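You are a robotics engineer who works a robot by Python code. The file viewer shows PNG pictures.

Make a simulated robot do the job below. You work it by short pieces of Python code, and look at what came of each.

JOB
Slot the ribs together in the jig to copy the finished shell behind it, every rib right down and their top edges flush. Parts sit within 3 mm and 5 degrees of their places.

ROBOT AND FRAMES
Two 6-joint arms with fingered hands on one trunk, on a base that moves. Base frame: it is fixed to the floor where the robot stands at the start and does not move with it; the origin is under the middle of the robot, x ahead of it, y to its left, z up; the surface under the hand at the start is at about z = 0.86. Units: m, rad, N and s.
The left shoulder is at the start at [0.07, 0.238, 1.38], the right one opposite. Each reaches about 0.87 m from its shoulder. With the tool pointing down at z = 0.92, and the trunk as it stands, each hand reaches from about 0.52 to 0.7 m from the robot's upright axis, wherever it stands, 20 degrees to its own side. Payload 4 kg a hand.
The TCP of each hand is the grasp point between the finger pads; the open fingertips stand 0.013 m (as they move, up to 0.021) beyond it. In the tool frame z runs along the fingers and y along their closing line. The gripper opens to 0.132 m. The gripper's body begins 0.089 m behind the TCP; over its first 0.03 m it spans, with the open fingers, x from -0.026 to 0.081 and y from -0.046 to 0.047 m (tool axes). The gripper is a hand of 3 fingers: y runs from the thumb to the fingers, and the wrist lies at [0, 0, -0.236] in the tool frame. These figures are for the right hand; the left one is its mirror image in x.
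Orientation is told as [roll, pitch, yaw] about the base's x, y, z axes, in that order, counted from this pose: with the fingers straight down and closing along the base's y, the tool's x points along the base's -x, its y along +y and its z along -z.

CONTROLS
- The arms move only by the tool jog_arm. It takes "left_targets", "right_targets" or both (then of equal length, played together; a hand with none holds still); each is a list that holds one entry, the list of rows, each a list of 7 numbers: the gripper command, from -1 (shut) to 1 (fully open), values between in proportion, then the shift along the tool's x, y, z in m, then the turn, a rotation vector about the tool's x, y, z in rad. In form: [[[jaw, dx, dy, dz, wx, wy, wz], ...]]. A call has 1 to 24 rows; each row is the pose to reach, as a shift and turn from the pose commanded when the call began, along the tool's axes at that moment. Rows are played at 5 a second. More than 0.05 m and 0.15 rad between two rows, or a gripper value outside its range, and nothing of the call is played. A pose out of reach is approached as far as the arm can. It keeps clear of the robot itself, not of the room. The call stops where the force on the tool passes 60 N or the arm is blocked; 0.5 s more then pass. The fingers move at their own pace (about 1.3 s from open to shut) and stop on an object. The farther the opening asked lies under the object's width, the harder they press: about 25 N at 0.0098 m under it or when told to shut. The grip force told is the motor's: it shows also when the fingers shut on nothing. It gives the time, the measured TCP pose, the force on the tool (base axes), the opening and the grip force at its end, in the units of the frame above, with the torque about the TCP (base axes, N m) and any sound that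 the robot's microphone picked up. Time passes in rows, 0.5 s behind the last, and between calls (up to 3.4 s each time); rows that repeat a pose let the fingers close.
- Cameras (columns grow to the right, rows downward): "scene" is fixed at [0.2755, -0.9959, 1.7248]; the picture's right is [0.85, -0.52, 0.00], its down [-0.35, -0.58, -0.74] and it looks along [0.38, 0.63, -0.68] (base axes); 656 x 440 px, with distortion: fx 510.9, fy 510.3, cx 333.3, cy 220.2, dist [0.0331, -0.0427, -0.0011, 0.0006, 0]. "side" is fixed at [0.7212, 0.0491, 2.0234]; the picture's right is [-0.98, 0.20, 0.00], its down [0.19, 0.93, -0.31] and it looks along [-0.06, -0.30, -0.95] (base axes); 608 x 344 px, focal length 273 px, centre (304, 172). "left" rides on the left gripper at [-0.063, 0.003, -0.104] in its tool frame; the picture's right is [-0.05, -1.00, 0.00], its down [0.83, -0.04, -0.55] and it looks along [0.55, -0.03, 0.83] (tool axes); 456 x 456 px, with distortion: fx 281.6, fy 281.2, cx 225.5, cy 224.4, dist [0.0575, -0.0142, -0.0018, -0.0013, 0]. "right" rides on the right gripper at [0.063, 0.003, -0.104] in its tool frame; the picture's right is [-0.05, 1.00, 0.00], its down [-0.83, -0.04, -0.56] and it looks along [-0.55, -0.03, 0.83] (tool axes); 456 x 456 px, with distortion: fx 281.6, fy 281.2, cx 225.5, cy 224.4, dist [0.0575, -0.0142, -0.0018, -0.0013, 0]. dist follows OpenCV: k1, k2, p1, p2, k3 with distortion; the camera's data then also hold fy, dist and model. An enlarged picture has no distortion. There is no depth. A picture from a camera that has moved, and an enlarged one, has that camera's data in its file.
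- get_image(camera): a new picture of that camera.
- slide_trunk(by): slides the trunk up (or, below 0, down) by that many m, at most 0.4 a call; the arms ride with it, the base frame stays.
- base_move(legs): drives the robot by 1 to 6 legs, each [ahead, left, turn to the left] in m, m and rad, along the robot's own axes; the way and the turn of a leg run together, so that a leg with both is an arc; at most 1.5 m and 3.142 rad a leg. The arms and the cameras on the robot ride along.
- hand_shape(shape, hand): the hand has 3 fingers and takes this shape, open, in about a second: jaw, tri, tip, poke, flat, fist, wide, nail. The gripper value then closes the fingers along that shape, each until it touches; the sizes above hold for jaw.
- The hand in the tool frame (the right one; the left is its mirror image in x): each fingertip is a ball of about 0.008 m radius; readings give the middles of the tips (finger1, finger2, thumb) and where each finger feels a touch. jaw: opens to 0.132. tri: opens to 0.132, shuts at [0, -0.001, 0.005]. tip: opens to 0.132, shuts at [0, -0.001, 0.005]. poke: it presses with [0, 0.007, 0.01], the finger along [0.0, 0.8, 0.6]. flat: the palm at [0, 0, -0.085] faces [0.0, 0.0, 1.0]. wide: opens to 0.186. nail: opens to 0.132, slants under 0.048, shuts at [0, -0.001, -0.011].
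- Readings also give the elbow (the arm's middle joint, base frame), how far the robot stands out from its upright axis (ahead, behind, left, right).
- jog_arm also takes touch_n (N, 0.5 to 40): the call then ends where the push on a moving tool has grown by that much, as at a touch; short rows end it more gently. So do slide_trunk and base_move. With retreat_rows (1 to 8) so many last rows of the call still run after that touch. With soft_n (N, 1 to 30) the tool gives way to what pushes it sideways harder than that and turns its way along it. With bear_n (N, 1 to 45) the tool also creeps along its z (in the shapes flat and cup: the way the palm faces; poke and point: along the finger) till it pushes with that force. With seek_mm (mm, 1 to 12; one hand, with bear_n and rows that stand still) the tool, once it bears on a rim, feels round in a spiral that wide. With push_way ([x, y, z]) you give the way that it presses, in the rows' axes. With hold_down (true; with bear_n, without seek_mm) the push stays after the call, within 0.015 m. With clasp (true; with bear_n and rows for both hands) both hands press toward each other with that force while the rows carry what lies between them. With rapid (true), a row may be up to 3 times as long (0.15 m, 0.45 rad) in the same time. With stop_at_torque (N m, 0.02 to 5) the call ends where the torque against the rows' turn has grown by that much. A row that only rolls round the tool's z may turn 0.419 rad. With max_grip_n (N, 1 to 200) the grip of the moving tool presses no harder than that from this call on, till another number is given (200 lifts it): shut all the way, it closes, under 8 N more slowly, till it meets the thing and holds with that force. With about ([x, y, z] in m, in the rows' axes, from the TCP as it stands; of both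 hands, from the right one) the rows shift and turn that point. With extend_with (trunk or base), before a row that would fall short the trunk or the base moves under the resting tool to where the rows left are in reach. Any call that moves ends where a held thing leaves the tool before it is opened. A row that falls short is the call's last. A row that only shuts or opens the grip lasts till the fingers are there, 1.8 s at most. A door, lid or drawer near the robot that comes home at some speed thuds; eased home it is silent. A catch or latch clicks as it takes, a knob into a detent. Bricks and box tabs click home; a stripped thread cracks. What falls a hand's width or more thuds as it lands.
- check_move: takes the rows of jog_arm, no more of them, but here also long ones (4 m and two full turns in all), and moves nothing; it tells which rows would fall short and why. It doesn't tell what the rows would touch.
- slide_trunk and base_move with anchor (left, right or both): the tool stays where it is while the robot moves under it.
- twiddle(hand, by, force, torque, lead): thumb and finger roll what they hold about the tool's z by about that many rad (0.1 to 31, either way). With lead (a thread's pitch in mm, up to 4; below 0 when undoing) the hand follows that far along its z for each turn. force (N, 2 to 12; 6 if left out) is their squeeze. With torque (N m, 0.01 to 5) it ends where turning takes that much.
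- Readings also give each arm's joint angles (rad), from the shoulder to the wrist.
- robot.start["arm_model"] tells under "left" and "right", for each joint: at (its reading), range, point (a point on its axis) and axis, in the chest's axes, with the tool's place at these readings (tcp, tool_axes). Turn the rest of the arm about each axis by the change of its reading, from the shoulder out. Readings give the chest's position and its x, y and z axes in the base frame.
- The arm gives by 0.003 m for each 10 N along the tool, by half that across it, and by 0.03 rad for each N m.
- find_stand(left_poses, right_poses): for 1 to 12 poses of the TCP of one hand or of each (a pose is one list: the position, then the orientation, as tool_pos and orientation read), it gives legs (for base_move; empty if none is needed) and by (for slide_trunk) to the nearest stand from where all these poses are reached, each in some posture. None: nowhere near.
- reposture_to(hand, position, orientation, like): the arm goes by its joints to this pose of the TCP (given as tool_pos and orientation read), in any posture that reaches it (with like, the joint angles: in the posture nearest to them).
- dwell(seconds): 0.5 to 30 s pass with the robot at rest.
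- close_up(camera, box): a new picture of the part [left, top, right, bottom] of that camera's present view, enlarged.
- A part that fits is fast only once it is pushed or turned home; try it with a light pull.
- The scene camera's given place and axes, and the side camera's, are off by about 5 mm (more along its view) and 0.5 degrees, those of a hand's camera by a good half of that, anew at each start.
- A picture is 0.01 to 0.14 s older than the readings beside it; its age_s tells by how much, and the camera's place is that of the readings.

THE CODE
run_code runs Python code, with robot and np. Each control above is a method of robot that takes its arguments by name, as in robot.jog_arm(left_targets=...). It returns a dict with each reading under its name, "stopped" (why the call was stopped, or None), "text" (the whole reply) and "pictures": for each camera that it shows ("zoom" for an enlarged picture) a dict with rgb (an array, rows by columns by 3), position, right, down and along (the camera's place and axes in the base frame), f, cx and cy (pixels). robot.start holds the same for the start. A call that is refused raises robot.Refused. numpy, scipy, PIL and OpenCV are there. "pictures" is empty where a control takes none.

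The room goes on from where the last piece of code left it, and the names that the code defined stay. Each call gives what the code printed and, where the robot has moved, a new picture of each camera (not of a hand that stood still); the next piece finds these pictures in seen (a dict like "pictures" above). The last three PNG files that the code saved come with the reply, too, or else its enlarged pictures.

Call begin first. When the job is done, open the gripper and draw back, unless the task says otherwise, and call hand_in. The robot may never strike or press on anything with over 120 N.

Request:
begin()

```text
The code runs in /workdir/runs/start0.
clock: 0.0
left_tool_pos: [0.6559, 0.2364, 0.9757]
left_orientation: [-0.001, 0.002, -0.001]
left_contact_force: [-0.7, -0.6, -0.6]
left_ft_torque: [-0.01, 0.0, 0.02]
left_width: 0.1319
left_finger_force: 0.0
left_shape: jaw
left_fingertips: [[-0.0116, 0.0738, 0.0054], [0.0119, 0.0737, 0.0048], [-0.0002, -0.0746, 0.0034]]
left_joint angles: [0.887, 0.002, 0.0, 0.822, 0.002, -1.707, 1.571]
left_elbow: [0.3393, 0.2394, 1.2]
right_tool_pos: [0.3246, -0.7874, 1.11]
right_orientation: [0.002, 0.0, 0.0]
right_contact_force: [-0.7, -0.1, -0.3]
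right_ft_torque: [0.02, 0.02, 0.0]
right_width: 0.1319
right_finger_force: 0.0
right_shape: jaw
right_fingertips: [[0.0125, 0.0741, 0.0047], [-0.0114, 0.0744, 0.0048], [0.0004, -0.0749, 0.0045]]
right_joint angles: [-0.328, 1.667, 0.0, 0.855, -1.283, 1.384, 0.843]
right_elbow: [0.1063, -0.5567, 1.3985]
trunk travel left (down, up): [-0.825, 0.115]
robot x, y, heading: [0.0014, 0.0003, -0.003]
stands out: [0.744, 0.235, 0.32, 0.873]
chest position: [0.0049, -0.0013, 1.3796]
chest axes: [[1.0, 0.0, -0.0026], [0.0, 1.0, 0.0016], [0.0026, -0.0016, 1.0]]
at 0 s; pictures: scene, right, left, side
```

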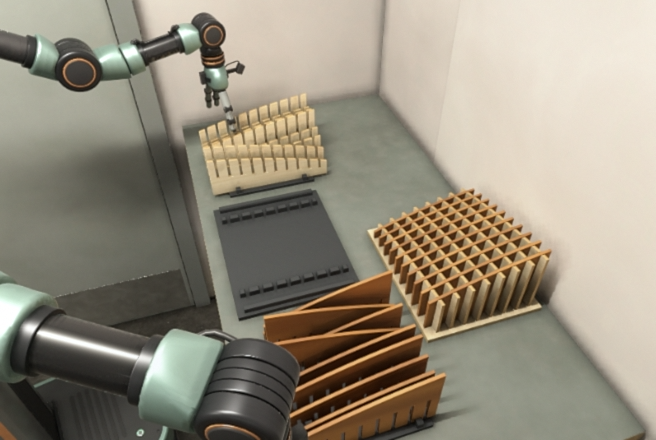

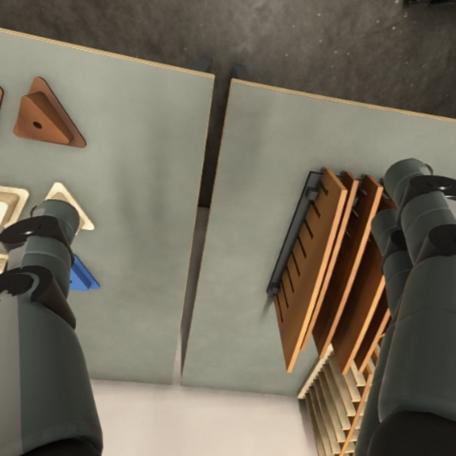

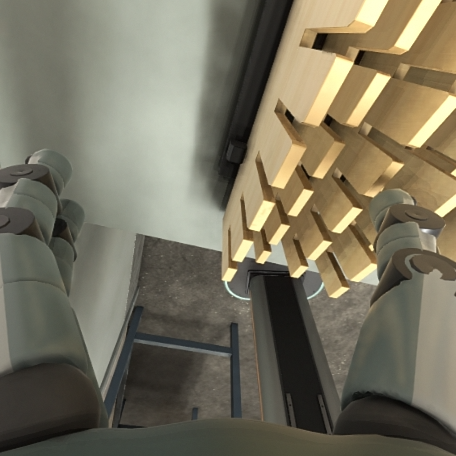

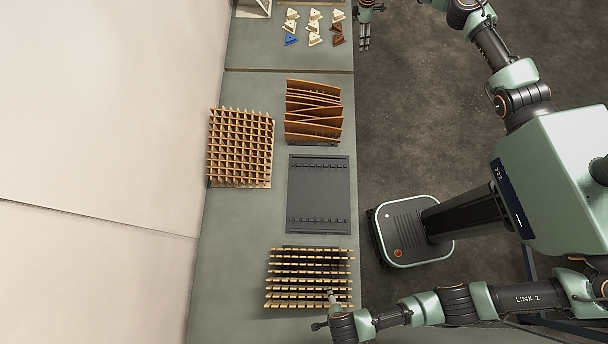

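```python
import json
print(robot.start.keys())
print(json.dumps(robot.start['arm_model'],default=lambda o:o.tolist()))
for k,v in robot.start['pictures'].items():
    print(k,{a:b for a,b in v.items() if a!='rgb'})
r=robot.close_up(camera='scene',box=[360,170,570,350])
print(r['text'])
r=robot.close_up(camera='scene',box=[180,80,350,210])
r=robot.close_up(camera='scene',box=[250,250,470,440])
```

```text
dict_keys(['stopped', 'text', 'clock', 'left_tool_pos', 'left_orientation', 'left_contact_force', 'left_ft_torque', 'left_width', 'left_finger_force', 'left_shape', 'left_fingertips', 'left_joint angles', 'left_elbow', 'right_tool_pos', 'right_orientation', 'right_contact_force', 'right_ft_torque', 'right_width', 'right_finger_force', 'right_shape', 'right_fingertips', 'right_joint angles', 'right_elbow', 'trunk travel left (down, up)', 'robot x, y, heading', 'stands out', 'chest position', 'chest axes', 'pictures', 'arm_model'])
{"left": {"at": [0.88593, 0.00157, 0.0, 0.8217, 0.00175, -1.70606, 1.5701], "range": [[-1.15192, 2.96706], [-0.40143, 2.56563], [0.0, 0.0], [0.03491, 2.51327], [-2.86234, 2.86234], [-2.00713, 2.00713], [-3.00197, 3.00197]], "point": [[0.0664, 0.1701, 0.0003], [0.0664, 0.2399, 0.0002], [0.1411, 0.2399, -0.0604], [0.3341, 0.2401, -0.1786], [0.4382, 0.2402, -0.1942], [0.6506, 0.2404, -0.1644], [0.6509, 0.2403, -0.2194]], "axis": [[0.0, -1.0, 0.0016], [0.6305, 0.0012, 0.7762], [0.0, 0.0, 0.0], [0.0011, -1.0, 0.0007], [-0.9903, -0.0012, -0.139], [0.0009, -1.0, 0.0023], [-0.0042, 0.0023, 1.0]], "slides": [false, false, false, false, false, false, false], "tcp": [0.6516, 0.2399, -0.4008], "tool_axes": [[-1.0, -0.0003, -0.0042], [-0.0003, 1.0, -0.0023], [0.0042, -0.0023, -1.0]]}, "right": {"at": [-0.32795, 1.66609, 0.0, 0.85504, -1.28212, 1.3844, 0.84369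], "range": [[-1.15192, 2.96706], [-0.40143, 2.56563], [0.0, 0.0], [0.03491, 2.51327], [-2.86234, 2.86234], [-2.00713, 2.00713], [-3.00197, 3.00197]], "point": [[0.0664, -0.1657, 0.0009], [0.0664, -0.2355, 0.001], [0.0693, -0.3312, 0.0098], [0.1045, -0.5545, 0.0208], [0.1608, -0.643, 0.0109], [0.3184, -0.7832, -0.0279], [0.3186, -0.7833, -0.0829]], "axis": [[0.0, -1.0, 0.0016], [-0.9475, 0.0005, 0.3196], [0.0, 0.0, 0.0], [0.3182, 0.0966, 0.9431], [0.7349, -0.6536, -0.181], [0.6647, 0.7471, 0.0011], [0.004, -0.0021, -1.0]], "slides": [false, false, false, false, false, false, false], "tcp": [0.3194, -0.7837, -0.2643], "tool_axes": [[-1.0, 0.0, -0.004], [0.0001, 1.0, -0.0021], [0.004, -0.0021, -1.0]]}}
scene {'position': array([ 0.2755, -0.9959,  1.7248]), 'right': array([ 0.8548, -0.5189,  0.    ]), 'down': array([-0.3504, -0.5773, -0.7376]), 'along': array([ 0.3827,  0.6305, -0.6753]), 'f': 510.9, 'cx': 333.3, 'cy': 220.2, 'fy': 510.3, 'dist': array([ 0.0331, -0.0427, -0.0011,  0.0006,  0.    ]), 'model': 'radial', 'age_s': 0.041}
right {'position': array([ 0.2622, -0.7851,  1.2152]), 'right': array([0.053 , 0.9985, 0.0022]), 'down': array([ 0.8309, -0.0453,  0.5546]), 'along': array([ 0.5539, -0.0274, -0.8321]), 'f': 281.6, 'cx': 225.5, 'cy': 224.4, 'fy': 281.2, 'dist': array([ 0.0575, -0.0142, -0.0018, -0.0013,  0.    ]), 'model': 'radial', 'age_s': 0.029}
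left {'position': array([0.7207, 0.2398, 1.0793]), 'right': array([ 5.210e-02, -9.986e-01, -8.000e-04]), 'down': array([-0.8307, -0.0438,  0.555 ]), 'along': array([-0.5543, -0.0283, -0.8319]), 'f': 281.6, 'cx': 225.5, 'cy': 224.4, 'fy': 281.2, 'dist': array([ 0.0575, -0.0142, -0.0018, -0.0013,  0.    ]), 'model': 'radial', 'age_s': 0.038}
side {'position': array([0.7212, 0.0491, 2.0234]), 'right': array([-0.9805,  0.1966,  0.    ]), 'down': array([ 0.1869,  0.9318, -0.311 ]), 'along': array([-0.0612, -0.305 , -0.9504]), 'f': 273.3, 'cx': 304.0, 'cy': 172.0, 'age_s': 0.046}
2.47 times; it has an f, cx and cy of its own
at 0 s; pictures: 002_zoom.png, 003_zoom.png, 004_zoom.png
```

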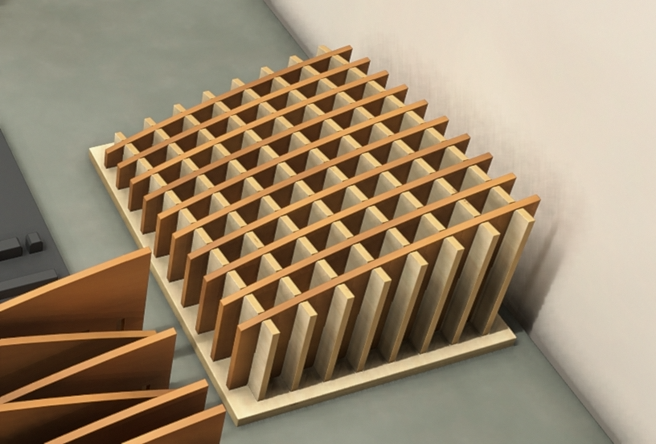

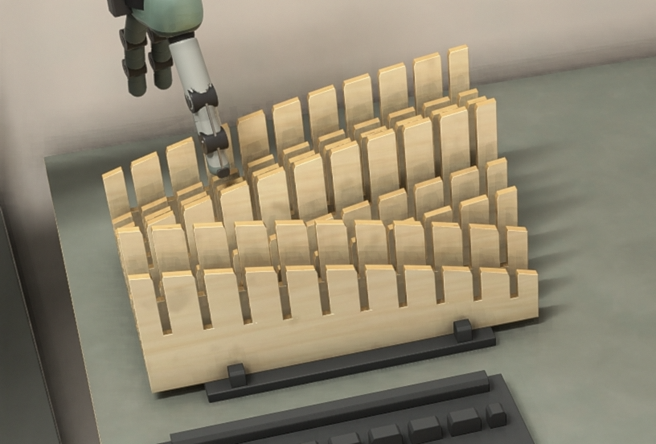

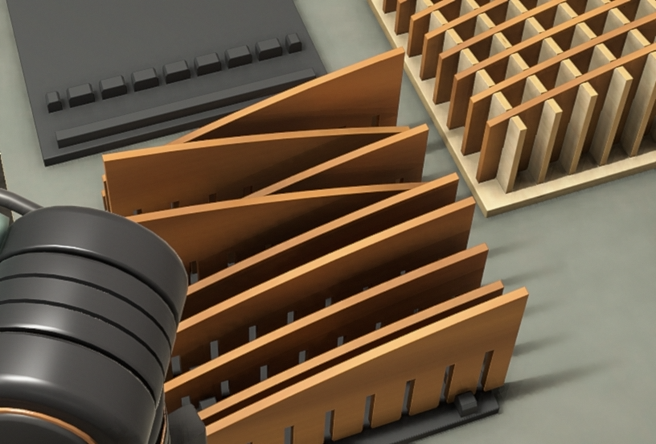

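```python
import cv2, os
from PIL import Image
def save(name,rgb):
    Image.fromarray(np.asarray(rgb).astype(np.uint8)).save(name)
Z={}
for nm,box in dict(shell=[185,100,300,195],jig=[260,148,380,243],dark=[260,70,365,155],light=[250,235,370,320]).items():
    r=robot.close_up(camera='side',box=box)
    Z[nm]=r['pictures']['zoom']
    print(r['text'],Z[nm]['rgb'].shape)
save('a.png',np.vstack([Z['shell']['rgb'],Z['jig']['rgb']]) if Z['shell']['rgb'].shape[1]==Z['jig']['rgb'].shape[1] else Z['shell']['rgb'])
save('b.png',np.vstack([Z['dark']['rgb'],Z['light']['rgb']]))
r=robot.close_up(camera='scene',box=[200,175,380,325]); Z['sjig']=r['pictures']['zoom']; save('c.png',Z['sjig']['rgb'])
```

```text
3.62 times; it has an f, cx and cy of its own (344, 608, 3)
3.62 times; it has an f, cx and cy of its own (344, 608, 3)
4.05 times; it has an f, cx and cy of its own (344, 608, 3)
4.05 times; it has an f, cx and cy of its own (344, 608, 3)
at 0 s; pictures: a.png, b.png, c.png
```

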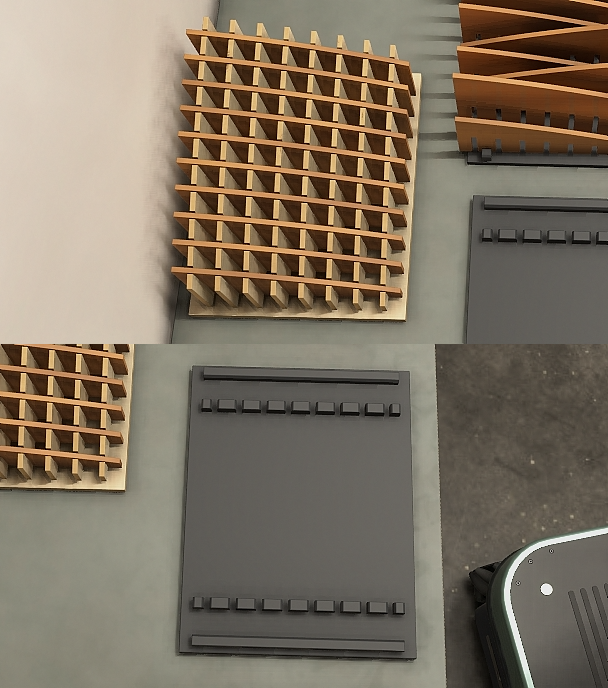

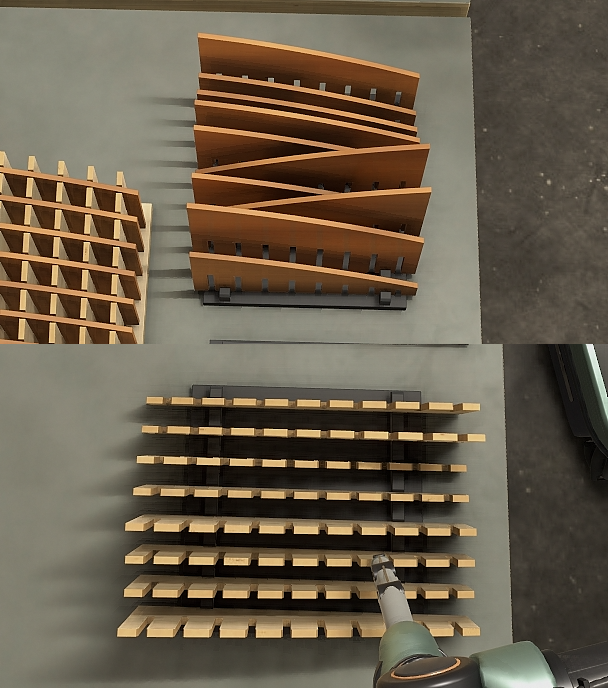

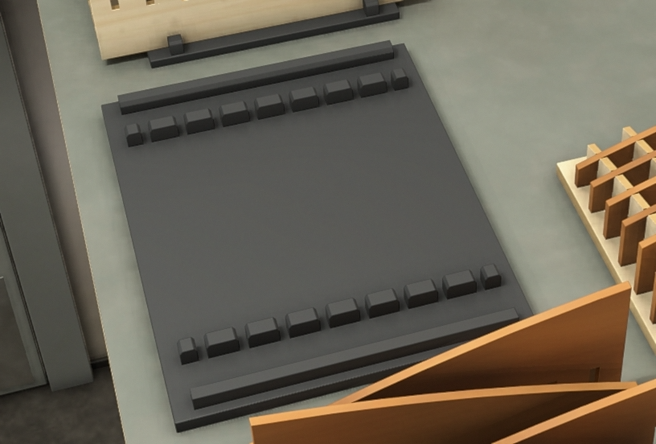

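```python
from scipy.spatial.transform import Rotation as Rot
from scipy.optimize import least_squares
np.set_printoptions(precision=4,suppress=True,linewidth=160)
def camK(c):
    fy=c.get('fy',c['f']); K=np.array([[c['f'],0,c['cx']],[0,fy,c['cy']],[0,0,1.]])
    d=np.array(c['dist']) if 'dist' in c and c['dist'] is not None else np.zeros(5)
    return K,d
def camR(c):
    R=np.array([c['right'],c['down'],c['along']],float)
    u,s,vt=np.linalg.svd(R); return u@vt
def proj(c,P):
    P=np.atleast_2d(np.array(P,float)); K,d=camK(c)
    Q=(P-np.array(c['position']))@camR(c).T
    x=Q[:,0]/Q[:,2]; y=Q[:,1]/Q[:,2]; r2=x*x+y*y
    f=1+d[0]*r2+d[1]*r2**2+d[4]*r2**3
    xd=x*f+2*d[2]*x*y+d[3]*(r2+2*x*x); yd=y*f+d[2]*(r2+2*y*y)+2*d[3]*x*y
    return np.c_[K[0,0]*xd+K[0,2],K[1,1]*yd+K[1,2]]
def ray(c,uv):
    K,d=camK(c); uv=np.atleast_2d(np.array(uv,float))
    p=cv2.undistortPoints(uv.reshape(-1,1,2),K,d).reshape(-1,2)
    D=np.c_[p,np.ones(len(p))]@camR(c)
    return D/np.linalg.norm(D,axis=1,keepdims=True)
def onplane(c,uv,val,ax=2):
    D=ray(c,uv); o=np.array(c['position'],float)
    return o+D*((val-o[ax])/D[:,ax])[:,None]
def tri(obs):
    A=np.zeros((3,3));b=np.zeros(3)
    for c,uv in obs:
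        d=ray(c,uv)[0]; M=np.eye(3)-np.outer(d,d); A+=M; b+=M@np.array(c['position'])
    P=np.linalg.solve(A,b)
    return P,[np.linalg.norm(np.cross(P-np.array(c['position']),ray(c,uv)[0])) for c,uv in obs]
print({k:v for k,v in Z['jig'].items() if k!='rgb'})
for a,b in [((191,366-344),(0,0))]: pass
print('jig corners')
print(tri([(Z['jig'],(411,371-344)),(Z['sjig'],(176,424))]))
print(tri([(Z['jig'],(416,659-344)),(Z['sjig'],(102,105))]))
print(tri([(Z['jig'],(180,654-344)),(Z['sjig'],(404,44))]))
print(onplane(Z['jig'],[(191,22),(411,27),(416,315),(180,310)],0.87))
print('shell',onplane(Z['shell'],[(421,73),(405,320),(190,316)],0.87))
print('dark',onplane(Z['dark'],[(203,307),(406,309)],0.87))
print('light',onplane(Z['light'],[(193,386-344),(421,390-344)],0.87))
```

```text
{'position': array([0.7212, 0.0491, 2.0234]), 'right': array([-0.9805,  0.1966,  0.    ]), 'down': array([ 0.1869,  0.9318, -0.311 ]), 'along': array([-0.0612, -0.305 , -0.9504]), 'f': 989.7, 'cx': 246.1, 'cy': 86.9, 'age_s': 0.046}
jig corners
(array([ 0.4349, -0.3562,  0.8782]), [np.float64(0.0038563377640126358), np.float64(0.003856337764012651)])
(array([ 0.5153, -0.0154,  0.8766]), [np.float64(0.0034379959435622692), np.float64(0.00343799594356221)])
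(array([ 0.7769, -0.0742,  0.8732]), [np.float64(0.0036556238864850956), np.float64(0.003655623886485041)])
[[ 0.6978 -0.4185  0.87  ]
 [ 0.4292 -0.3578  0.87  ]
 [ 0.5108 -0.0146  0.87  ]
 [ 0.7737 -0.073   0.87  ]]
shell [[ 0.7317 -0.6013  0.87  ]
 [ 0.8052 -0.2762  0.87  ]
 [ 1.0583 -0.332   0.87  ]]
dark [[ 0.6961 -0.4595  0.87  ]
 [ 0.4713 -0.4119  0.87  ]]
light [[ 0.7947 -0.0292  0.87  ]
 [ 0.5701  0.0198  0.87  ]]
at 0 s; pictures: none, as the robot has not moved
```

```python
import time, datetime, pickle
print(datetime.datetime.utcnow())
R0=np.diag([-1.,1,-1])
S={'r':robot.start}
def ori2R(o): return Rot.from_euler('xyz',o).as_matrix()@R0
def R2ori(R): return Rot.from_matrix(R@R0.T).as_euler('xyz')
def pose(h,r=None):
    r=r or S['r']; return np.array(r[h+'_tool_pos'],float),ori2R(r[h+'_orientation'])
JAW={'left':1.0,'right':1.0}
def upd(r):
    S['r']=r; return r
def brief(h,r=None):
    r=r or S['r']
    print(h,'p',r[h+'_tool_pos'],'o',r[h+'_orientation'],'F',r[h+'_contact_force'],'T',r[h+'_ft_torque'],'w',r[h+'_width'],'g',r[h+'_finger_force'],'stop',r['stopped'])
r=upd(robot.jog_arm(left_targets=[[[1,0,0,-0.03*i,0,0,0] for i in range(1,6)]]))
print(r['text'])
print(r.keys())
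print({k:(v if k!='rgb' else 0) for k,v in r['pictures']['left'].items()})
print(r['left_tool_pos'],type(r['left_tool_pos']))
```

```text
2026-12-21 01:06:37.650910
clock: 1.6
left_tool_pos: [0.6577, 0.2355, 1.1058]
left_orientation: [0.001, 0.002, -0.001]
left_contact_force: [0.6, 1.3, -0.3]
left_ft_torque: [0.02, 0.0, -0.02]
left_width: 0.1319
left_finger_force: 0.0
left_shape: jaw
left_fingertips: [[-0.0116, 0.0738, 0.0054], [0.0119, 0.0737, 0.0048], [-0.0002, -0.0746, 0.0034]]
left_joint angles: [1.014, 0.002, 0.0, 1.004, 0.0, -2.016, 1.571]
left_elbow: [0.3548, 0.2381, 1.2329]
left hand out of reach, approached as far as the arm can: row 5 (row 5: joint 5 at its end (1 is at the shoulder); short by 0.017 m and 0.0 rad)
right_tool_pos: [0.3251, -0.7874, 1.1102]
right_orientation: [0.002, 0.002, 0.0]
right_contact_force: [-0.4, 0.7, -0.4]
right_ft_torque: [0.02, -0.01, 0.02]
right_width: 0.1319
right_finger_force: 0.0
right_shape: jaw
right_fingertips: [[0.0125, 0.0741, 0.0047], [-0.0114, 0.0744, 0.0048], [0.0004, -0.0749, 0.0045]]
right_joint angles: [-0.36, 1.681, 0.0, 0.85, -1.248, 1.374, 0.838]
right_elbow: [0.1084, -0.5518, 1.4003]
left joints allow a turn about the tool's z of: [4.538, -1.396]
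trunk travel left (down, up): [-0.825, 0.115]
robot x, y, heading: [0.0014, 0.0003, -0.003]
stands out: [0.746, 0.235, 0.32, 0.873]
chest position: [0.0051, -0.0012, 1.3796]
chest axes: [[1.0, 0.0, -0.0028], [0.0, 1.0, 0.0015], [0.0028, -0.0015, 1.0]]
dict_keys(['stopped', 'text', 'clock', 'left_tool_pos', 'left_orientation', 'left_contact_force', 'left_ft_torque', 'left_width', 'left_finger_force', 'left_shape', 'left_fingertips', 'left_joint angles', 'left_elbow', 'left hand out of reach, approached as far as the arm can', 'right_tool_pos', 'right_orientation', 'right_contact_force', 'right_ft_torque', 'right_width', 'right_finger_force', 'right_shape', 'right_fingertips', 'right_joint angles', 'right_elbow', "left joints allow a turn about the tool's z of", 'trunk travel left (down, up)', 'robot x, y, heading', 'stands out', 'chest position', 'chest axes', 'pictures'])
Traceback (most recent call last):
  File "code4", line 19, in <module>
    print({k:(v if k!='rgb' else 0) for k,v in r['pictures']['left'].items()})
                                               ~~~~~~~~~~~~~^^^^^^^^
KeyError: 'left'
at 2 s; pictures: scene, left, side
```

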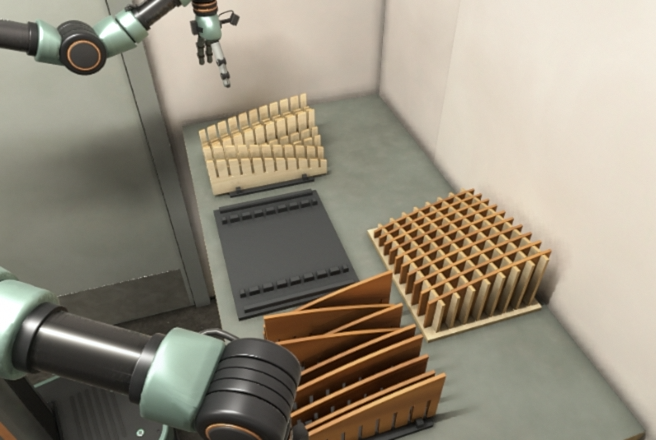

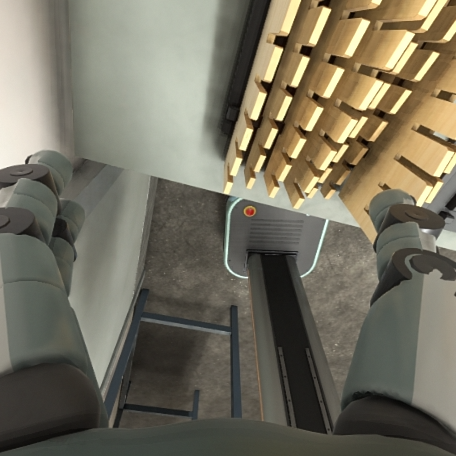

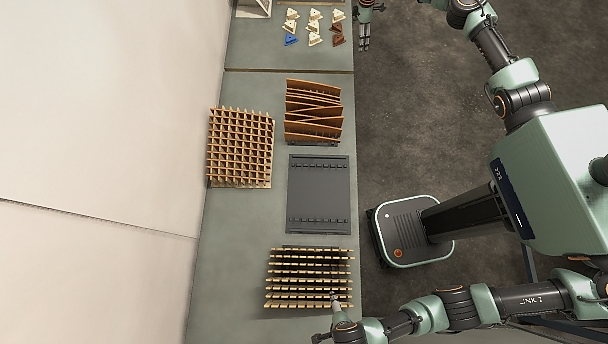

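```python
AM=robot.start['arm_model']
def fk_chest(h,q,links=False):
    m=AM[h]; at=np.array(m['at']); R=np.eye(3); t=np.zeros(3); pts=[]
    for i in range(7):
        p=np.array(m['point'][i]); pts.append(R@p+t)
        if i==2: continue
        a=np.array(m['axis'][i]); a=a/np.linalg.norm(a)
        Ri=Rot.from_rotvec(a*(q[i]-at[i])).as_matrix()
        t=R@(p-Ri@p)+t; R=R@Ri
    P=R@np.array(m['tcp'])+t; Rt=R@np.array(m['tool_axes']).T
    return (P,Rt,np.array(pts)) if links else (P,Rt)
def chest(r=None):
    r=r or S['r']; return np.array(r['chest position']),np.array(r['chest axes']).T
for h in ['left','right']:
    c,Rc=chest(); P,Rt=fk_chest(h,S['r'][h+'_joint angles']); print(c+Rc@P,R2ori(Rc@Rt),S['r'][h+'_tool_pos'])
IDX=[0,1,3,4,5,6]
def ik(h,P,R,q0,c=None,Rc=None):
    if c is None: c,Rc=chest()
    Pc=Rc.T@(P-c); Rcc=Rc.T@R
    rg=np.array(AM[h]['range'])[IDX]
    def f(x):
        q=np.zeros(7); q[IDX]=x; p,r=fk_chest(h,q)
        return np.r_[p-Pc,0.2*Rot.from_matrix(r@Rcc.T).as_rotvec()]
    x0=np.clip(np.array(q0)[IDX],rg[:,0]+1e-3,rg[:,1]-1e-3)
    s=least_squares(f,x0,bounds=(rg[:,0],rg[:,1]),max_nfev=40)
    q=np.zeros(7); q[IDX]=s.x
    return q,np.linalg.norm(s.fun),np.min(np.minimum(s.x-rg[:,0],rg[:,1]-s.x)[:5])
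t=time.time()
for cz,z in [(1.38,0.92),(1.49,0.92),(1.49,1.0),(1.49,1.12),(1.49,1.18)]:
    print('chest',cz,'z',z)
    for y in [0.5,0.4,0.3,0.2,0.1,0.0,-0.1,-0.2]:
        row=''
        for x in np.arange(0.3,0.75,0.05):
            q,e,mg=ik('left',np.array([x,y,z]),ori2R([0,0,0]),AM['left']['at'],np.array([0,0,cz]),np.eye(3))
            row+=' %5.2f'%mg if e<1e-3 else '   -  '
        print('%5.2f'%y,row)
print(time.time()-t)
```

```text
[0.6572 0.2399 1.109 ] [ 0.001  -0.0018  0.0019] [0.6577, 0.2355, 1.1058]
[ 0.3241 -0.7842  1.1133] [ 0.0017  0.0002 -0.0006] [0.3251, -0.7874, 1.1102]
chest 1.38 z 0.92
 0.50    -    0.71  0.46  0.35  0.33  0.39  0.39   -     -  
 0.40   0.38  0.39  0.26  0.21  0.21  0.27  0.38   -     -  
 0.30   0.15  0.09  0.07  0.08  0.13  0.20  0.31  0.50   -  
 0.20   0.10  0.06  0.05  0.07  0.12  0.19  0.30  0.34   -  
 0.10    -     -     -     -    0.02  0.09  0.14   -     -  
 0.00    -     -     -     -     -     -     -     -     -  
-0.10    -     -     -     -     -     -     -     -     -  
-0.20    -     -     -     -     -     -     -     -     -  
chest 1.49 z 0.92
 0.50   0.74  0.69  0.62  0.60  0.65   -     -     -     -  
 0.40   0.62  0.54  0.50  0.49  0.53  0.63   -     -     -  
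 0.30   0.45  0.41  0.40  0.42  0.46  0.52  0.44   -     -  
 0.20   0.23  0.26  0.28  0.30  0.31  0.33  0.34   -     -  
 0.10    -     -     -    0.05  0.10  0.15   -     -     -  
 0.00    -     -     -     -     -    0.01   -     -     -  
-0.10    -     -     -     -     -     -     -     -     -  
-0.20    -     -     -     -     -     -     -     -     -  
chest 1.49 z 1.0
 0.50   0.45  0.66  0.49  0.41  0.41  0.48   -     -     -  
 0.40   0.46  0.41  0.32  0.28  0.29  0.35  0.49   -     -  
 0.30   0.23  0.18  0.16  0.17  0.21  0.29  0.41  0.15   -  
 0.20   0.16  0.15  0.14  0.16  0.21  0.28  0.33  0.27   -  
 0.10    -     -     -     -    0.04  0.10  0.15   -     -  
 0.00    -     -     -     -     -     -    0.01   -     -  
-0.10    -     -     -     -     -     -     -     -     -  
-0.20    -     -     -     -     -     -     -     -     -  
chest 1.49 z 1.12
 0.50    -     -    0.44  0.19  0.12  0.15  0.27   -     -  
 0.40    -    0.35  0.12  0.00   -    0.03  0.13  0.32   -  
 0.30    -     -     -     -     -     -    0.06  0.22   -  
 0.20    -     -     -     -     -     -    0.05  0.21   -  
 0.10    -     -     -     -     -    0.01  0.11  0.16   -  
 0.00    -     -     -     -     -     -     -     -     -  
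-0.10    -     -     -     -     -     -     -     -     -  
-0.20    -     -     -     -     -     -     -     -     -  
chest 1.49 z 1.18
 0.50    -     -    0.58  0.09   -    0.01  0.12   -     -  
 0.40    -     -    0.04   -     -     -     -    0.16   -  
 0.30    -     -     -     -     -     -     -    0.08   -  
 0.20    -     -     -     -     -     -     -    0.07  0.15
 0.10    -     -     -     -     -     -     -    0.14   -  
 0.00    -     -     -     -     -     -     -     -     -  
-0.10    -     -     -     -     -     -     -     -     -  
-0.20    -     -     -     -     -     -     -     -     -  
25.60155701637268
at 2 s; pictures: none, as the robot has not moved
```

```python
def rodr(a,t):
    x,y,z=a; c=np.cos(t); s=np.sin(t); C=1-c
    return np.array([[c+x*x*C,x*y*C-z*s,x*z*C+y*s],[y*x*C+z*s,c+y*y*C,y*z*C-x*s],[z*x*C-y*s,z*y*C+x*s,c+z*z*C]])
MM={}
for h in ['left','right']:
    m=AM[h]; MM[h]=dict(at=np.array(m['at'])[IDX],p=np.array(m['point'])[IDX],a=np.array([np.array(m['axis'][i])/np.linalg.norm(m['axis'][i]) for i in IDX]),tcp=np.array(m['tcp']),R=np.array(m['tool_axes']).T,rg=np.array(m['range'])[IDX])
def fkJ(h,x):
    m=MM[h]; R=np.eye(3); t=np.zeros(3); ps=np.zeros((6,3)); As=np.zeros((6,3))
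    for i in range(6):
        p=m['p'][i]; ps[i]=R@p+t; As[i]=R@m['a'][i]
        Ri=rodr(m['a'][i],x[i]-m['at'][i]); t=R@(p-Ri@p)+t; R=R@Ri
    P=R@m['tcp']+t
    return P,R@m['R'],np.vstack([np.cross(As,P-ps).T,As.T]),ps
def rv(R): return cv2.Rodrigues(R)[0].ravel()
def ikf(h,P,R,x0,c,Rc):
    Pc=Rc.T@(P-c); Rcc=Rc.T@R; x=np.array(x0,float).copy(); W=np.array([1,1,1,.2,.2,.2])
    for it in range(25):
        p,r,J,ps=fkJ(h,x); e=np.r_[Pc-p,rv(Rcc@r.T)]*W
        if np.linalg.norm(e)<2e-4: break
        J=J*W[:,None]; dx=np.linalg.solve(J.T@J+1e-5*np.eye(6),J.T@e)
        x+=dx*min(1,0.5/np.abs(dx).max())
    rg=MM[h]['rg']; mg=np.minimum(x-rg[:,0],rg[:,1]-x)
    if np.linalg.norm(e)>1e-3: mg[:]=-1
    return x,mg,(ps@Rc.T+c)
TH=np.radians(-12.7)
def Rz(a): return rodr([0,0,1],a)
RT=Rz(TH)
def T2B(p): return np.asarray(p,float)@RT.T
def B2T(p): return np.asarray(p,float)@RT
def score(u,v,hd,tg,cz=1.49,h='left'):
    c=np.array([u,v,cz]); Rc=Rz(hd); out=[]
    for p in tg:
        x,mg,_=ikf(h,np.array(p),Rz(hd)@R0,[0.6,0.7,0.9,0.8,-1.5,1.5],c,Rc)
        mg[2]-=0.2
        out.append(mg[:5].min())
    return np.array(out)
tg=[[u,-0.08,z] for u in (0.53,0.745) for z in (0.91,1.14)]+[[0.66,v,z] for v in (0.15,0.39) for z in (0.92,1.14)]
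res=[]
t=time.time()
for hd in np.radians([0,-15,-30,-45,-60]):
    best=None
    for u in np.arange(-0.05,0.26,0.03):
        for v in np.arange(-0.4,0.11,0.05):
            s=score(u,v,hd,tg)
            if best is None or s.min()>best[0]: best=(s.min(),u,v,s)
    print(np.degrees(hd),best)
print(time.time()-t)
sd=seen['side']
print('base',onplane(sd,[(367,212),(385,268),(455,250),(440,196)],0.2))
```

```text
0.0 (np.float64(-0.6197721322662915), np.float64(0.25), np.float64(-0.25000000000000006), array([ 0.1047, -0.6198,  0.2481, -0.1765,  0.4928,  0.0549,  0.3819,  0.4114]))
-14.999999999999998 (np.float64(-0.2463685725891258), np.float64(0.09999999999999999), np.float64(-0.15000000000000008), array([ 0.2193, -0.2464, -0.0329,  0.0131,  0.5319,  0.0144,  0.1113,  0.4281]))
-29.999999999999996 (np.float64(-1.2), np.float64(-0.05), np.float64(-0.4), array([ 0.7812, -1.2   , -1.2   , -1.2   , -1.2   , -1.2   , -1.2   , -1.2   ]))
-45.0 (np.float64(-1.2), np.float64(-0.05), np.float64(-0.4), array([ 0.3427, -1.2   , -1.2   ,  0.4182, -1.2   , -1.2   , -1.2   , -1.2   ]))
-59.99999999999999 (np.float64(-1.2), np.float64(-0.05), np.float64(-0.4), array([-0.1977, -1.2   , -1.2   , -1.2   , -1.2   , -1.2   , -1.2   , -1.2   ]))
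39.92352485656738
base [[ 0.2455 -0.1766  0.2   ]
 [ 0.2289  0.1878  0.2   ]
 [-0.2431  0.1713  0.2   ]
 [-0.2722 -0.1846  0.2   ]]
at 2 s; pictures: none, as the robot has not moved
```

```python
def reach(h,P,R,c,Rc,seeds=([0.6,0.7,0.9,-0.8,-1.5,1.5],[0.6,0.7,0.9,0.8,-1.5,1.5],[0.9,0,0.9,0,-1.7,1.5])):
    best=None
    for s in seeds:
        x,mg,ps=ikf(h,P,R,s,c,Rc)
        m=mg[:5].min()
        if best is None or m>best[0]: best=(m,x,ps)
        if m>0: break
    return best
for z in [1.08,1.14]:
    print('z',z,'      ',' '.join('%5.2f'%x for x in np.arange(0.1,0.75,0.05)))
    for y in np.arange(0.85,0.04,-0.05):
        row=''
        for x in np.arange(0.1,0.75,0.05):
            m,q,ps=reach('left',np.array([x,y,z]),R0,np.array([0,0,1.49]),np.eye(3))
            row+=' %5.2f'%m if m>0 else '   -  '
        print('%5.2f       '%y,row)
print(reach('left',np.array([0.45,0.6,1.14]),R0,np.array([0,0,1.49]),np.eye(3)))
```

```text
z 1.08         0.10  0.15  0.20  0.25  0.30  0.35  0.40  0.45  0.50  0.55  0.60  0.65  0.70
 0.85          0.37  0.15   -     -     -     -     -     -     -     -     -     -     -  
 0.80           -     -     -    0.71  0.46   -     -     -     -     -     -     -     -  
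 0.75           -     -     -     -    0.80  0.55  0.40   -     -     -     -     -     -  
 0.70           -     -     -     -     -    0.68  0.48  0.47   -     -     -     -     -  
 0.65           -     -     -     -     -     -    0.50  0.39  0.44   -     -     -     -  
 0.60           -     -     -     -     -     -    0.52  0.36  0.34  0.45   -     -     -  
 0.55           -     -     -     -     -     -    0.50  0.32  0.27  0.33   -     -     -  
 0.50           -     -     -     -     -     -    0.43  0.26  0.21  0.25  0.39   -     -  
 0.45           -     -     -     -     -    0.51  0.32  0.18  0.15  0.19  0.30   -     -  
 0.40           -     -     -     -     -    0.40  0.18  0.09  0.09  0.13  0.24  0.45   -  
 0.35           -     -     -     -    0.20  0.14  0.04  0.01  0.03  0.09  0.19  0.38   -  
 0.30           -     -     -    0.02  0.04   -     -     -     -    0.06  0.17  0.34   -  
 0.25           -     -     -     -     -     -     -     -     -    0.05  0.15  0.32   -  
 0.20           -     -     -     -     -     -     -     -     -    0.05  0.16  0.33   -  
 0.15           -     -     -     -     -     -     -     -    0.01  0.08  0.18  0.25   -  
 0.10           -     -     -     -     -     -     -     -     -    0.06  0.12  0.17   -  
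 0.05           -     -     -     -     -     -     -     -     -     -    0.03  0.10   -  
z 1.14         0.10  0.15  0.20  0.25  0.30  0.35  0.40  0.45  0.50  0.55  0.60  0.65  0.70
 0.85           -     -    0.38   -     -     -     -     -     -     -     -     -     -  
 0.80           -     -     -     -    0.53  0.26   -     -     -     -     -     -     -  
 0.75           -     -     -     -     -    0.50  0.38   -     -     -     -     -     -  
 0.70           -     -     -     -     -     -    0.39  0.32   -     -     -     -     -  
 0.65           -     -     -     -     -     -    0.46  0.28  0.28   -     -     -     -  
 0.60           -     -     -     -     -     -    0.55  0.25  0.20  0.28   -     -     -  
 0.55           -     -     -     -     -     -    0.57  0.22  0.14  0.18  0.34   -     -  
 0.50           -     -     -     -     -     -    0.46  0.16  0.08  0.10  0.22   -     -  
 0.45           -     -     -     -     -     -    0.29  0.07  0.01  0.04  0.14  0.36   -  
 0.40           -     -     -     -     -    0.32  0.09   -     -     -    0.08  0.26   -  
 0.35           -     -     -     -     -    0.09   -     -     -     -    0.04  0.20   -  
 0.30           -     -     -     -     -     -     -     -     -     -    0.01  0.17   -  
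 0.25           -     -     -     -     -     -     -     -     -     -    0.00  0.16   -  
 0.20           -     -     -     -     -     -     -     -     -     -    0.01  0.16   -  
 0.15           -     -     -     -     -     -     -     -     -     -    0.03  0.19   -  
 0.10           -     -     -     -     -     -     -     -     -     -    0.06  0.15   -  
 0.05           -     -     -     -     -     -     -     -     -     -    0.01  0.08   -  
(np.float64(0.254693829298162), array([ 0.3167,  1.0068,  1.3249,  0.9526, -1.7524,  1.3597]), array([[0.0664, 0.1701, 1.4903],
       [0.0664, 0.2399, 1.4902],
       [0.1487, 0.5105, 1.3365],
       [0.2437, 0.5558, 1.3377],
       [0.45  , 0.5999, 1.3764],
       [0.4501, 0.6   , 1.3214]]))
at 2 s; pictures: none, as the robot has not moved
```

```python
def rows_to(h,P,R,jaw=None,step=0.03,rstep=0.12,hold=0,frm=None):
    p0,Ra=frm or pose(h)
    d=Ra.T@(np.array(P,float)-p0); w=rv(Ra.T@R)
    n=int(max(1,np.ceil(np.linalg.norm(d)/step),np.ceil(np.linalg.norm(w)/rstep)))
    j=JAW[h] if jaw is None else jaw
    return [[j]+list(map(float,np.r_[d,w]*min(1,i/n))) for i in range(1,n+1+hold)]
def jog(h,rows,**kw):
    r=upd(robot.jog_arm(**{h+'_targets':[rows]},**kw)); JAW[h]=rows[-1][0]
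    for k in r:
        if 'out of reach' in k or 'short' in k: print('!!',k,r[k])
    if r['stopped']: print('STOPPED',r['stopped'])
    return r
def goto(h,P,R=None,jaw=None,step=0.03,rstep=0.12,hold=0,**kw):
    if R is None: R=pose(h)[1]
    for k in range(6):
        rows=rows_to(h,P,R,jaw,step,rstep,hold)
        r=jog(h,rows[:24],**kw)
        if len(rows)<=24 or r['stopped']: break
    return r
def img(c): return robot.get_image(camera=c)['pictures'][c]
def zoom(c,box): return robot.close_up(camera=c,box=[float(b) for b in box])['pictures']['zoom']
r=upd(robot.slide_trunk(by=0.11)); print(r['text'])
p,R=pose('right')
ims=[]
for yaw in [-1.0,-2.0,-3.0]:
    r=goto('right',p,ori2R([0,0,yaw]),rstep=0.14); brief('right'); ims.append(img('right')['rgb'])
save('a.png',np.hstack(ims))
```

```text
clock: 3.5
left_tool_pos: [0.6586, 0.2363, 1.2168]
left_orientation: [0.001, 0.002, -0.001]
left_contact_force: [0.6, 0.7, 0.3]
left_ft_torque: [0.0, 0.03, 0.01]
left_width: 0.1319
left_finger_force: 0.1
left_shape: jaw
left_fingertips: [[-0.0116, 0.0738, 0.0054], [0.0119, 0.0737, 0.0048], [-0.0002, -0.0746, 0.0034]]
left_joint angles: [1.012, 0.002, 0.0, 1.009, 0.0, -2.021, 1.571]
left_elbow: [0.3579, 0.2378, 1.3437]
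right_tool_pos: [0.3251, -0.7882, 1.2191]
right_orientation: [0.002, 0.002, 0.0]
right_contact_force: [-0.4, -0.5, -0.1]
right_ft_torque: [-0.03, -0.01, 0.0]
right_width: 0.1319
right_finger_force: 0.1
right_shape: jaw
right_fingertips: [[0.0125, 0.0741, 0.0047], [-0.0114, 0.0744, 0.0048], [0.0004, -0.0749, 0.0045]]
right_joint angles: [-0.351, 1.677, 0.0, 0.848, -1.257, 1.377, 0.836]
right_elbow: [0.1108, -0.5579, 1.5072]
trunk travel left (down, up): [-0.935, 0.005]
robot x, y, heading: [0.0014, 0.0003, -0.003]
stands out: [0.746, 0.235, 0.32, 0.873]
chest position: [0.0039, -0.0026, 1.4874]
chest axes: [[1.0, 0.0, -0.0028], [0.0, 1.0, 0.0017], [0.0028, -0.0017, 1.0]]
right p [0.3257, -0.7873, 1.22] o [-0.003, 0.001, -1.001] F [0.0, -0.1, 0.1] T [0.0, 0.01, -0.01] w 0.1319 g 0.1 stop None
right p [0.3243, -0.7872, 1.2179] o [0.005, 0.002, -2.002] F [-0.1, 0.1, 1.2] T [0.02, 0.01, 0.01] w 0.1319 g 0.1 stop None
!! right hand out of reach, approached as far as the arm can row 2 (row 2: joint 6 at its end (1 is at the shoulder); short by 0.001 m and 0.07 rad)
right p [0.3258, -0.7898, 1.2194] o [0.001, 0.003, -2.186] F [0.1, 0.2, -0.6] T [0.01, -0.01, -0.01] w 0.1319 g 0.0 stop None
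at 9 s; pictures: scene, right, left, side, a.png
```

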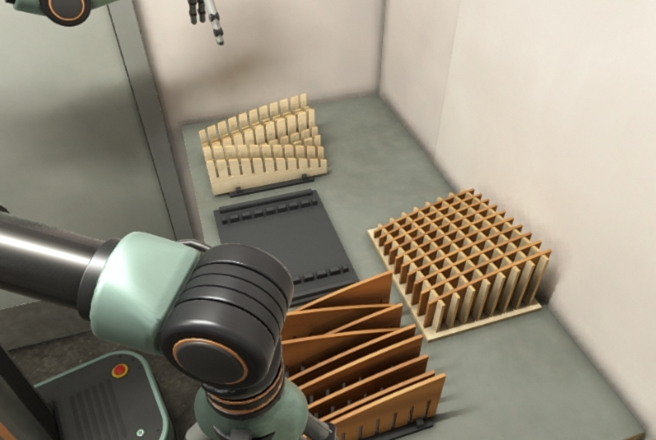

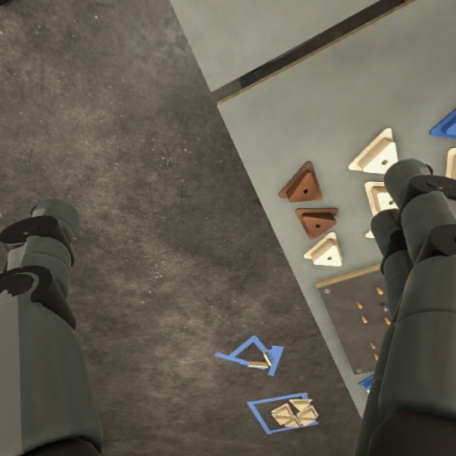

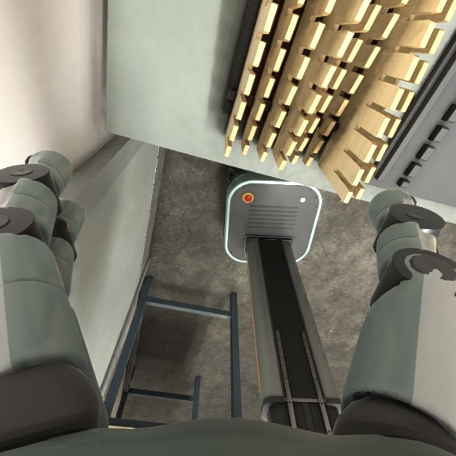

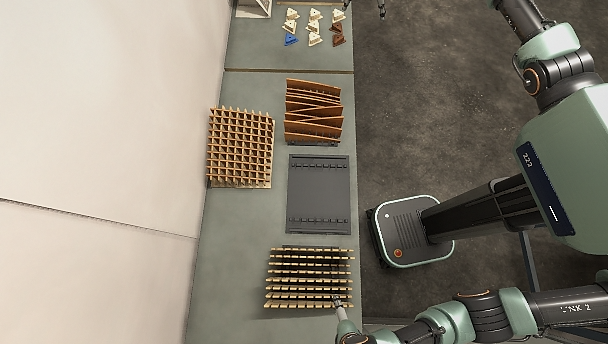

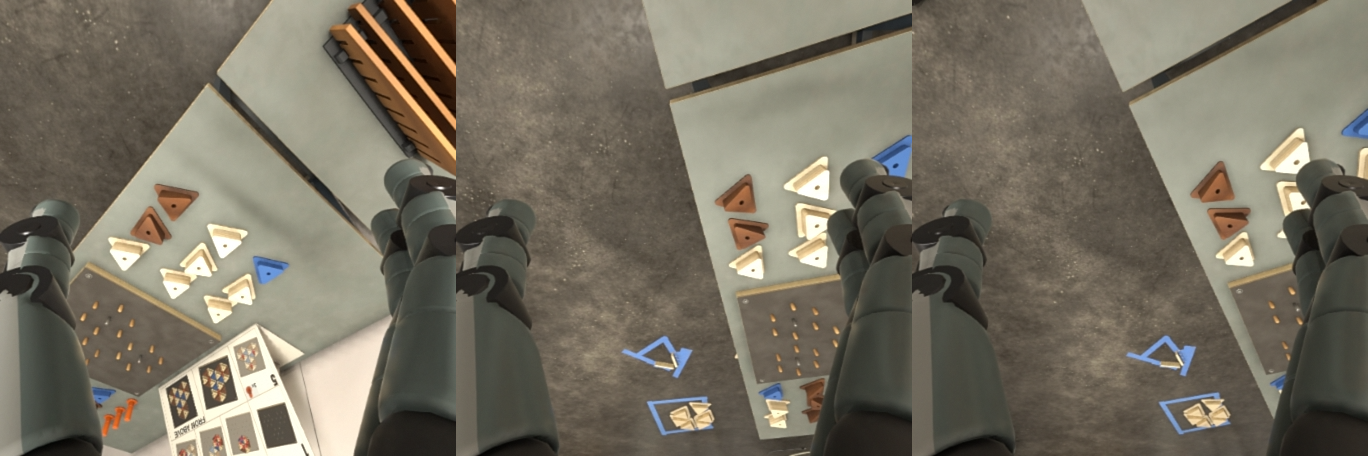

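```python
c=seen['right']; print('floor stuff (table frame)',B2T(onplane(c,[(215,355),(280,345),(248,403),(310,393)],0.0)))
c=seen['left']; print('ladder floor',B2T(onplane(c,[(150,277),(233,293),(168,147),(153,275)],0.0)))
c0,Rc=chest()
for x in ([-0.2,0.25,0.9,0,-0.7,1.5],[-0.4,0.25,1.2,0,-0.8,1.5],[-0.6,0.3,1.5,0,-0.9,1.5]):
    P,R,J,ps=fkJ('right',np.array(x,float)); print(x,c0+Rc@P,R2ori(Rc@R),ps[2]+c0)
P,R,J,ps=fkJ('right',np.array(S['r']['right_joint angles'])[IDX]); print(c0+Rc@P)
print(robot.check_move(right_targets=[rows_to('right',[0.12,-0.72,1.05],ori2R([0,0,-1.5]),step=1,rstep=3)])['text'])
```

```text
floor stuff (table frame) [[-0.4788 -2.5381  0.    ]
 [ 0.0371 -2.6388  0.    ]
 [-0.5429 -3.3628  0.    ]
 [ 0.0392 -3.4341  0.    ]]
ladder floor [[-0.7253  0.5124  0.    ]
 [-0.7233 -0.0427  0.    ]
 [ 0.1498  0.5384  0.    ]
 [-0.7026  0.4964  0.    ]]
[-0.2, 0.25, 0.9, 0, -0.7, 1.5] [ 0.2208 -0.4279  0.6945] [ 0.2439 -0.0235 -3.0238] [ 0.0388 -0.3167  1.1784]
[-0.4, 0.25, 1.2, 0, -0.8, 1.5] [ 0.1865 -0.4054  0.723 ] [ 0.2286 -0.0275 -2.9762] [-0.0223 -0.3167  1.1908]
[-0.6, 0.3, 1.5, 0, -0.9, 1.5] [ 0.1566 -0.4048  0.7715] [ 0.2444 -0.0383 -2.9053] [-0.0772 -0.3321  1.2188]
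[ 0.3221 -0.7869  1.2217]
right hand would fall short: row 1 (row 1: joint 6 at its end (1 is at the shoulder); short by 0.269 m and 0.663 rad; no clear posture reaches the last pose from here; it does with the base -0.2 m ahead and 0.0 to the left; with extend_with the robot looks for a place from which the rows are in reach)
right fingertips at the last pose, as now bent (base frame): [[0.19, -0.7, 1.047], [0.192, -0.724, 1.047], [0.042, -0.723, 1.048]]
at 9 s; pictures: scene, side
```

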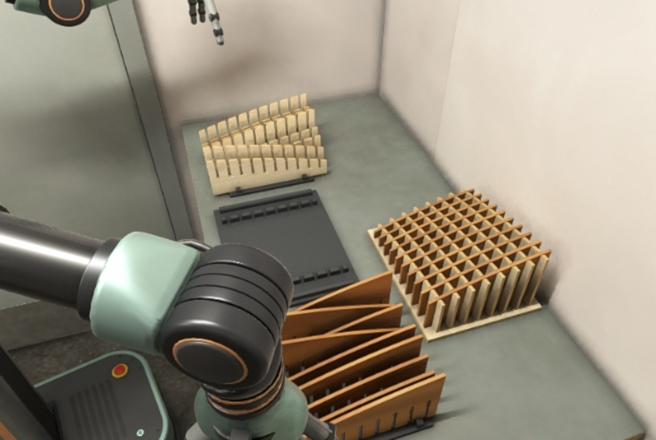

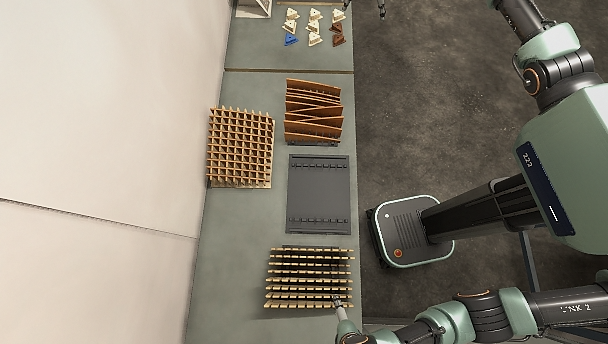

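```python
def jpath(h,xs,n=10):
    c0,Rc=chest(); out=[]
    for a,b in zip(xs[:-1],xs[1:]):
        for t in np.linspace(0,1,n+1)[1:]:
            P,R,J,ps=fkJ(h,np.array(a)*(1-t)+np.array(b)*t); out.append((c0+Rc@P,Rc@R,ps@Rc.T+c0))
    return out
x0=np.array(S['r']['right_joint angles'])[IDX]
x1=np.array([-0.5,1.3,0.75,-1.2,1.1,2.2]); x2=np.array([-0.45,0.38,0.8,-1.2,0.35,1.5])
pp=jpath('right',[x0,x1,x2],5)
for P,R,ps in pp: print(B2T(P),R[:,2],B2T(ps[2]))
```

```text
[ 0.4715 -0.6993  1.1776] [ 0.0256  0.0325 -0.9992] [ 0.2215 -0.5214  1.4855]
[ 0.4523 -0.7005  1.1345] [ 0.0428  0.0604 -0.9973] [ 0.2121 -0.5233  1.4625]
[ 0.4296 -0.7003  1.0924] [ 0.0579  0.0833 -0.9949] [ 0.201  -0.5238  1.4403]
[ 0.4034 -0.6988  1.0518] [ 0.0707  0.1012 -0.9924] [ 0.1883 -0.5227  1.4189]
[ 0.3737 -0.6958  1.0128] [ 0.0804  0.1144 -0.9902] [ 0.1741 -0.5203  1.3985]
[ 0.3459 -0.6567  0.9306] [ 0.1762  0.1366 -0.9749] [ 0.1451 -0.5054  1.3498]
[ 0.3181 -0.6042  0.8567] [ 0.2597  0.1423 -0.9552] [ 0.117  -0.4803  1.3048]
[ 0.291  -0.5397  0.7927] [ 0.3275  0.1334 -0.9354] [ 0.0908 -0.4459  1.2651]
[ 0.265  -0.4648  0.7403] [ 0.3764  0.1133 -0.9195] [ 0.0672 -0.4034  1.2321]
[ 0.2405 -0.3814  0.7007] [ 0.4046  0.0871 -0.9104] [ 0.0468 -0.3543  1.2071]
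at 9 s; pictures: none, as the robot has not moved
```

```python
x1=np.array([-0.6,1.3,0.75,-1.2,1.1,2.2]); x2=np.array([-0.72,0.38,0.8,-1.2,0.35,1.5])
pp=jpath('right',[x0,x1,x2],12)
frm=pose('right')
rows=[rows_to('right',P,R,step=9,rstep=9,frm=frm)[0] for P,R,ps in pp]
a=np.array(rows); print(np.abs(np.diff(a[:,1:4],axis=0)).max(),np.linalg.norm(np.diff(a[:,4:],axis=0),axis=1).max())
print(robot.check_move(right_targets=[rows])['text'])
r=jog('right',rows); print(r['text'])
```

```text
0.035248460951043975 0.049449586636583026
right hand would fall short: row 1, 2, 3, 4, 5, 6, 7, 8, 9, 10, 11, 12, 13, 14, 15, 16, 17, 18, 19, 20, 21, 22, 23, 24 (row 1: joint 6 at its end (1 is at the shoulder); short by 0.01 m and 0.017 rad; another posture of the arm reaches the last pose; with extend_with the robot looks for a place from which the rows are in reach)
right fingertips at the last pose, as now bent (base frame): [[0.009, -0.412, 0.716], [0.009, -0.436, 0.714], [-0.139, -0.421, 0.694]]
!! right hand out of reach, approached as far as the arm can row 1 (row 1: joint 6 at its end (1 is at the shoulder); short by 0.01 m and 0.017 rad)
clock: 9.9
left_tool_pos: [0.6575, 0.2378, 1.2161]
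left_orientation: [0.001, 0.004, -0.001]
left_contact_force: [-0.4, 0.2, 0.5]
left_ft_torque: [0.02, -0.04, -0.01]
left_width: 0.1319
left_finger_force: 0.1
left_shape: jaw
left_fingertips: [[-0.0116, 0.0738, 0.0054], [0.0119, 0.0737, 0.0048], [-0.0002, -0.0746, 0.0034]]
left_joint angles: [1.011, 0.003, 0.0, 1.005, 0.002, -2.016, 1.569]
left_elbow: [0.3575, 0.2384, 1.3454]
right_tool_pos: [0.3209, -0.7865, 1.2086]
right_orientation: [-0.001, 0.013, -2.157]
right_contact_force: [0.5, 0.0, -0.6]
right_ft_torque: [0.04, -0.02, 0.02]
right_width: 0.1319
right_finger_force: 0.1
right_shape: jaw
right_fingertips: [[0.0125, 0.0741, 0.0047], [-0.0114, 0.0744, 0.0048], [0.0004, -0.0749, 0.0045]]
right_joint angles: [-0.19, 1.58, 0.0, 0.855, -1.426, 1.433, 3.004]
right_elbow: [0.0981, -0.5594, 1.4867]
right hand out of reach, approached as far as the arm can: row 1 (row 1: joint 6 at its end (1 is at the shoulder); short by 0.01 m and 0.017 rad)
right joints allow a turn about the tool's z of: [0.0, -5.934]
trunk travel left (down, up): [-0.935, 0.005]
robot x, y, heading: [0.0014, 0.0003, -0.003]
stands out: [0.746, 0.235, 0.321, 0.85]
chest position: [0.0042, -0.0011, 1.4897]
chest axes: [[1.0, 0.0001, -0.0029], [-0.0001, 1.0, 0.0013], [0.0029, -0.0013, 1.0]]
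at 10 s; pictures: scene, right, side
```

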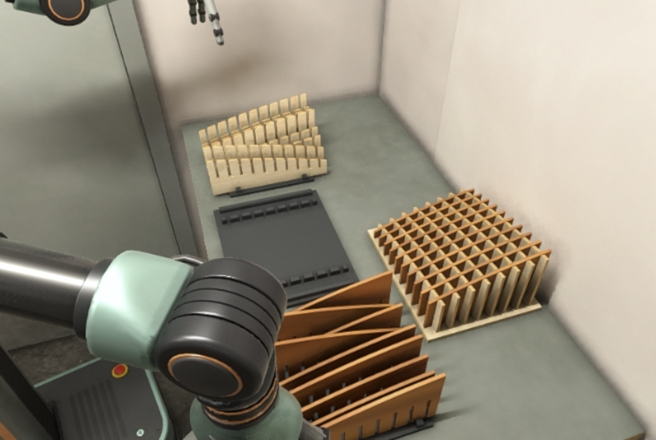

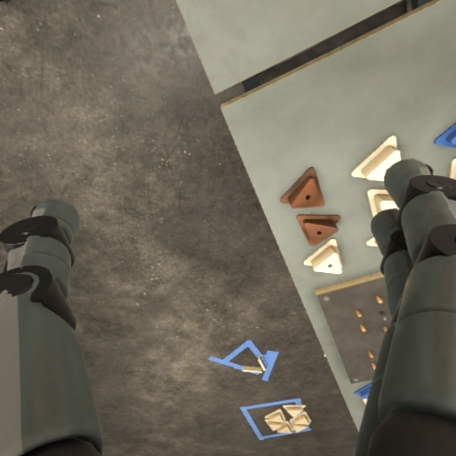

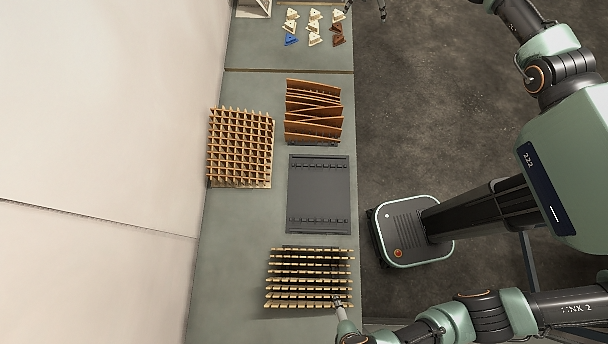

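```python
p,R=pose('right'); goto('right',p,ori2R([0,0,-0.6]),rstep=0.14)
x0=np.array(S['r']['right_joint angles'])[IDX]; print(x0)
x1=np.array([-0.55,1.25,0.78,-1.2,1.1,1.5])
pp=jpath('right',[x0,x1,x2],12)
frm=pose('right')
rows=[rows_to('right',P,R,step=9,rstep=9,frm=frm)[0] for P,R,ps in pp]
t=robot.check_move(right_targets=[rows])['text']; print(t)
if 'fall short' not in t:
    r=jog('right',rows); print(r['text'])
```

```text
[-0.236  1.597  0.864 -1.4    1.407  1.456]
right hand would fall short: row 1, 2, 3, 4, 5, 6, 7, 8, 9, 10, 11, 12, 13, 14, 15, 16, 17, 18, 19, 20, 21, 22, 23, 24 (row 1: the arm can't take that pose from this posture; short by 0.02 m and 0.035 rad; another posture of the arm reaches the last pose; with extend_with the robot looks for a place from which the rows are in reach)
right fingertips at the last pose, as now bent (base frame): [[0.007, -0.411, 0.72], [0.007, -0.435, 0.718], [-0.141, -0.42, 0.698]]
at 13 s; pictures: scene, right, side
```

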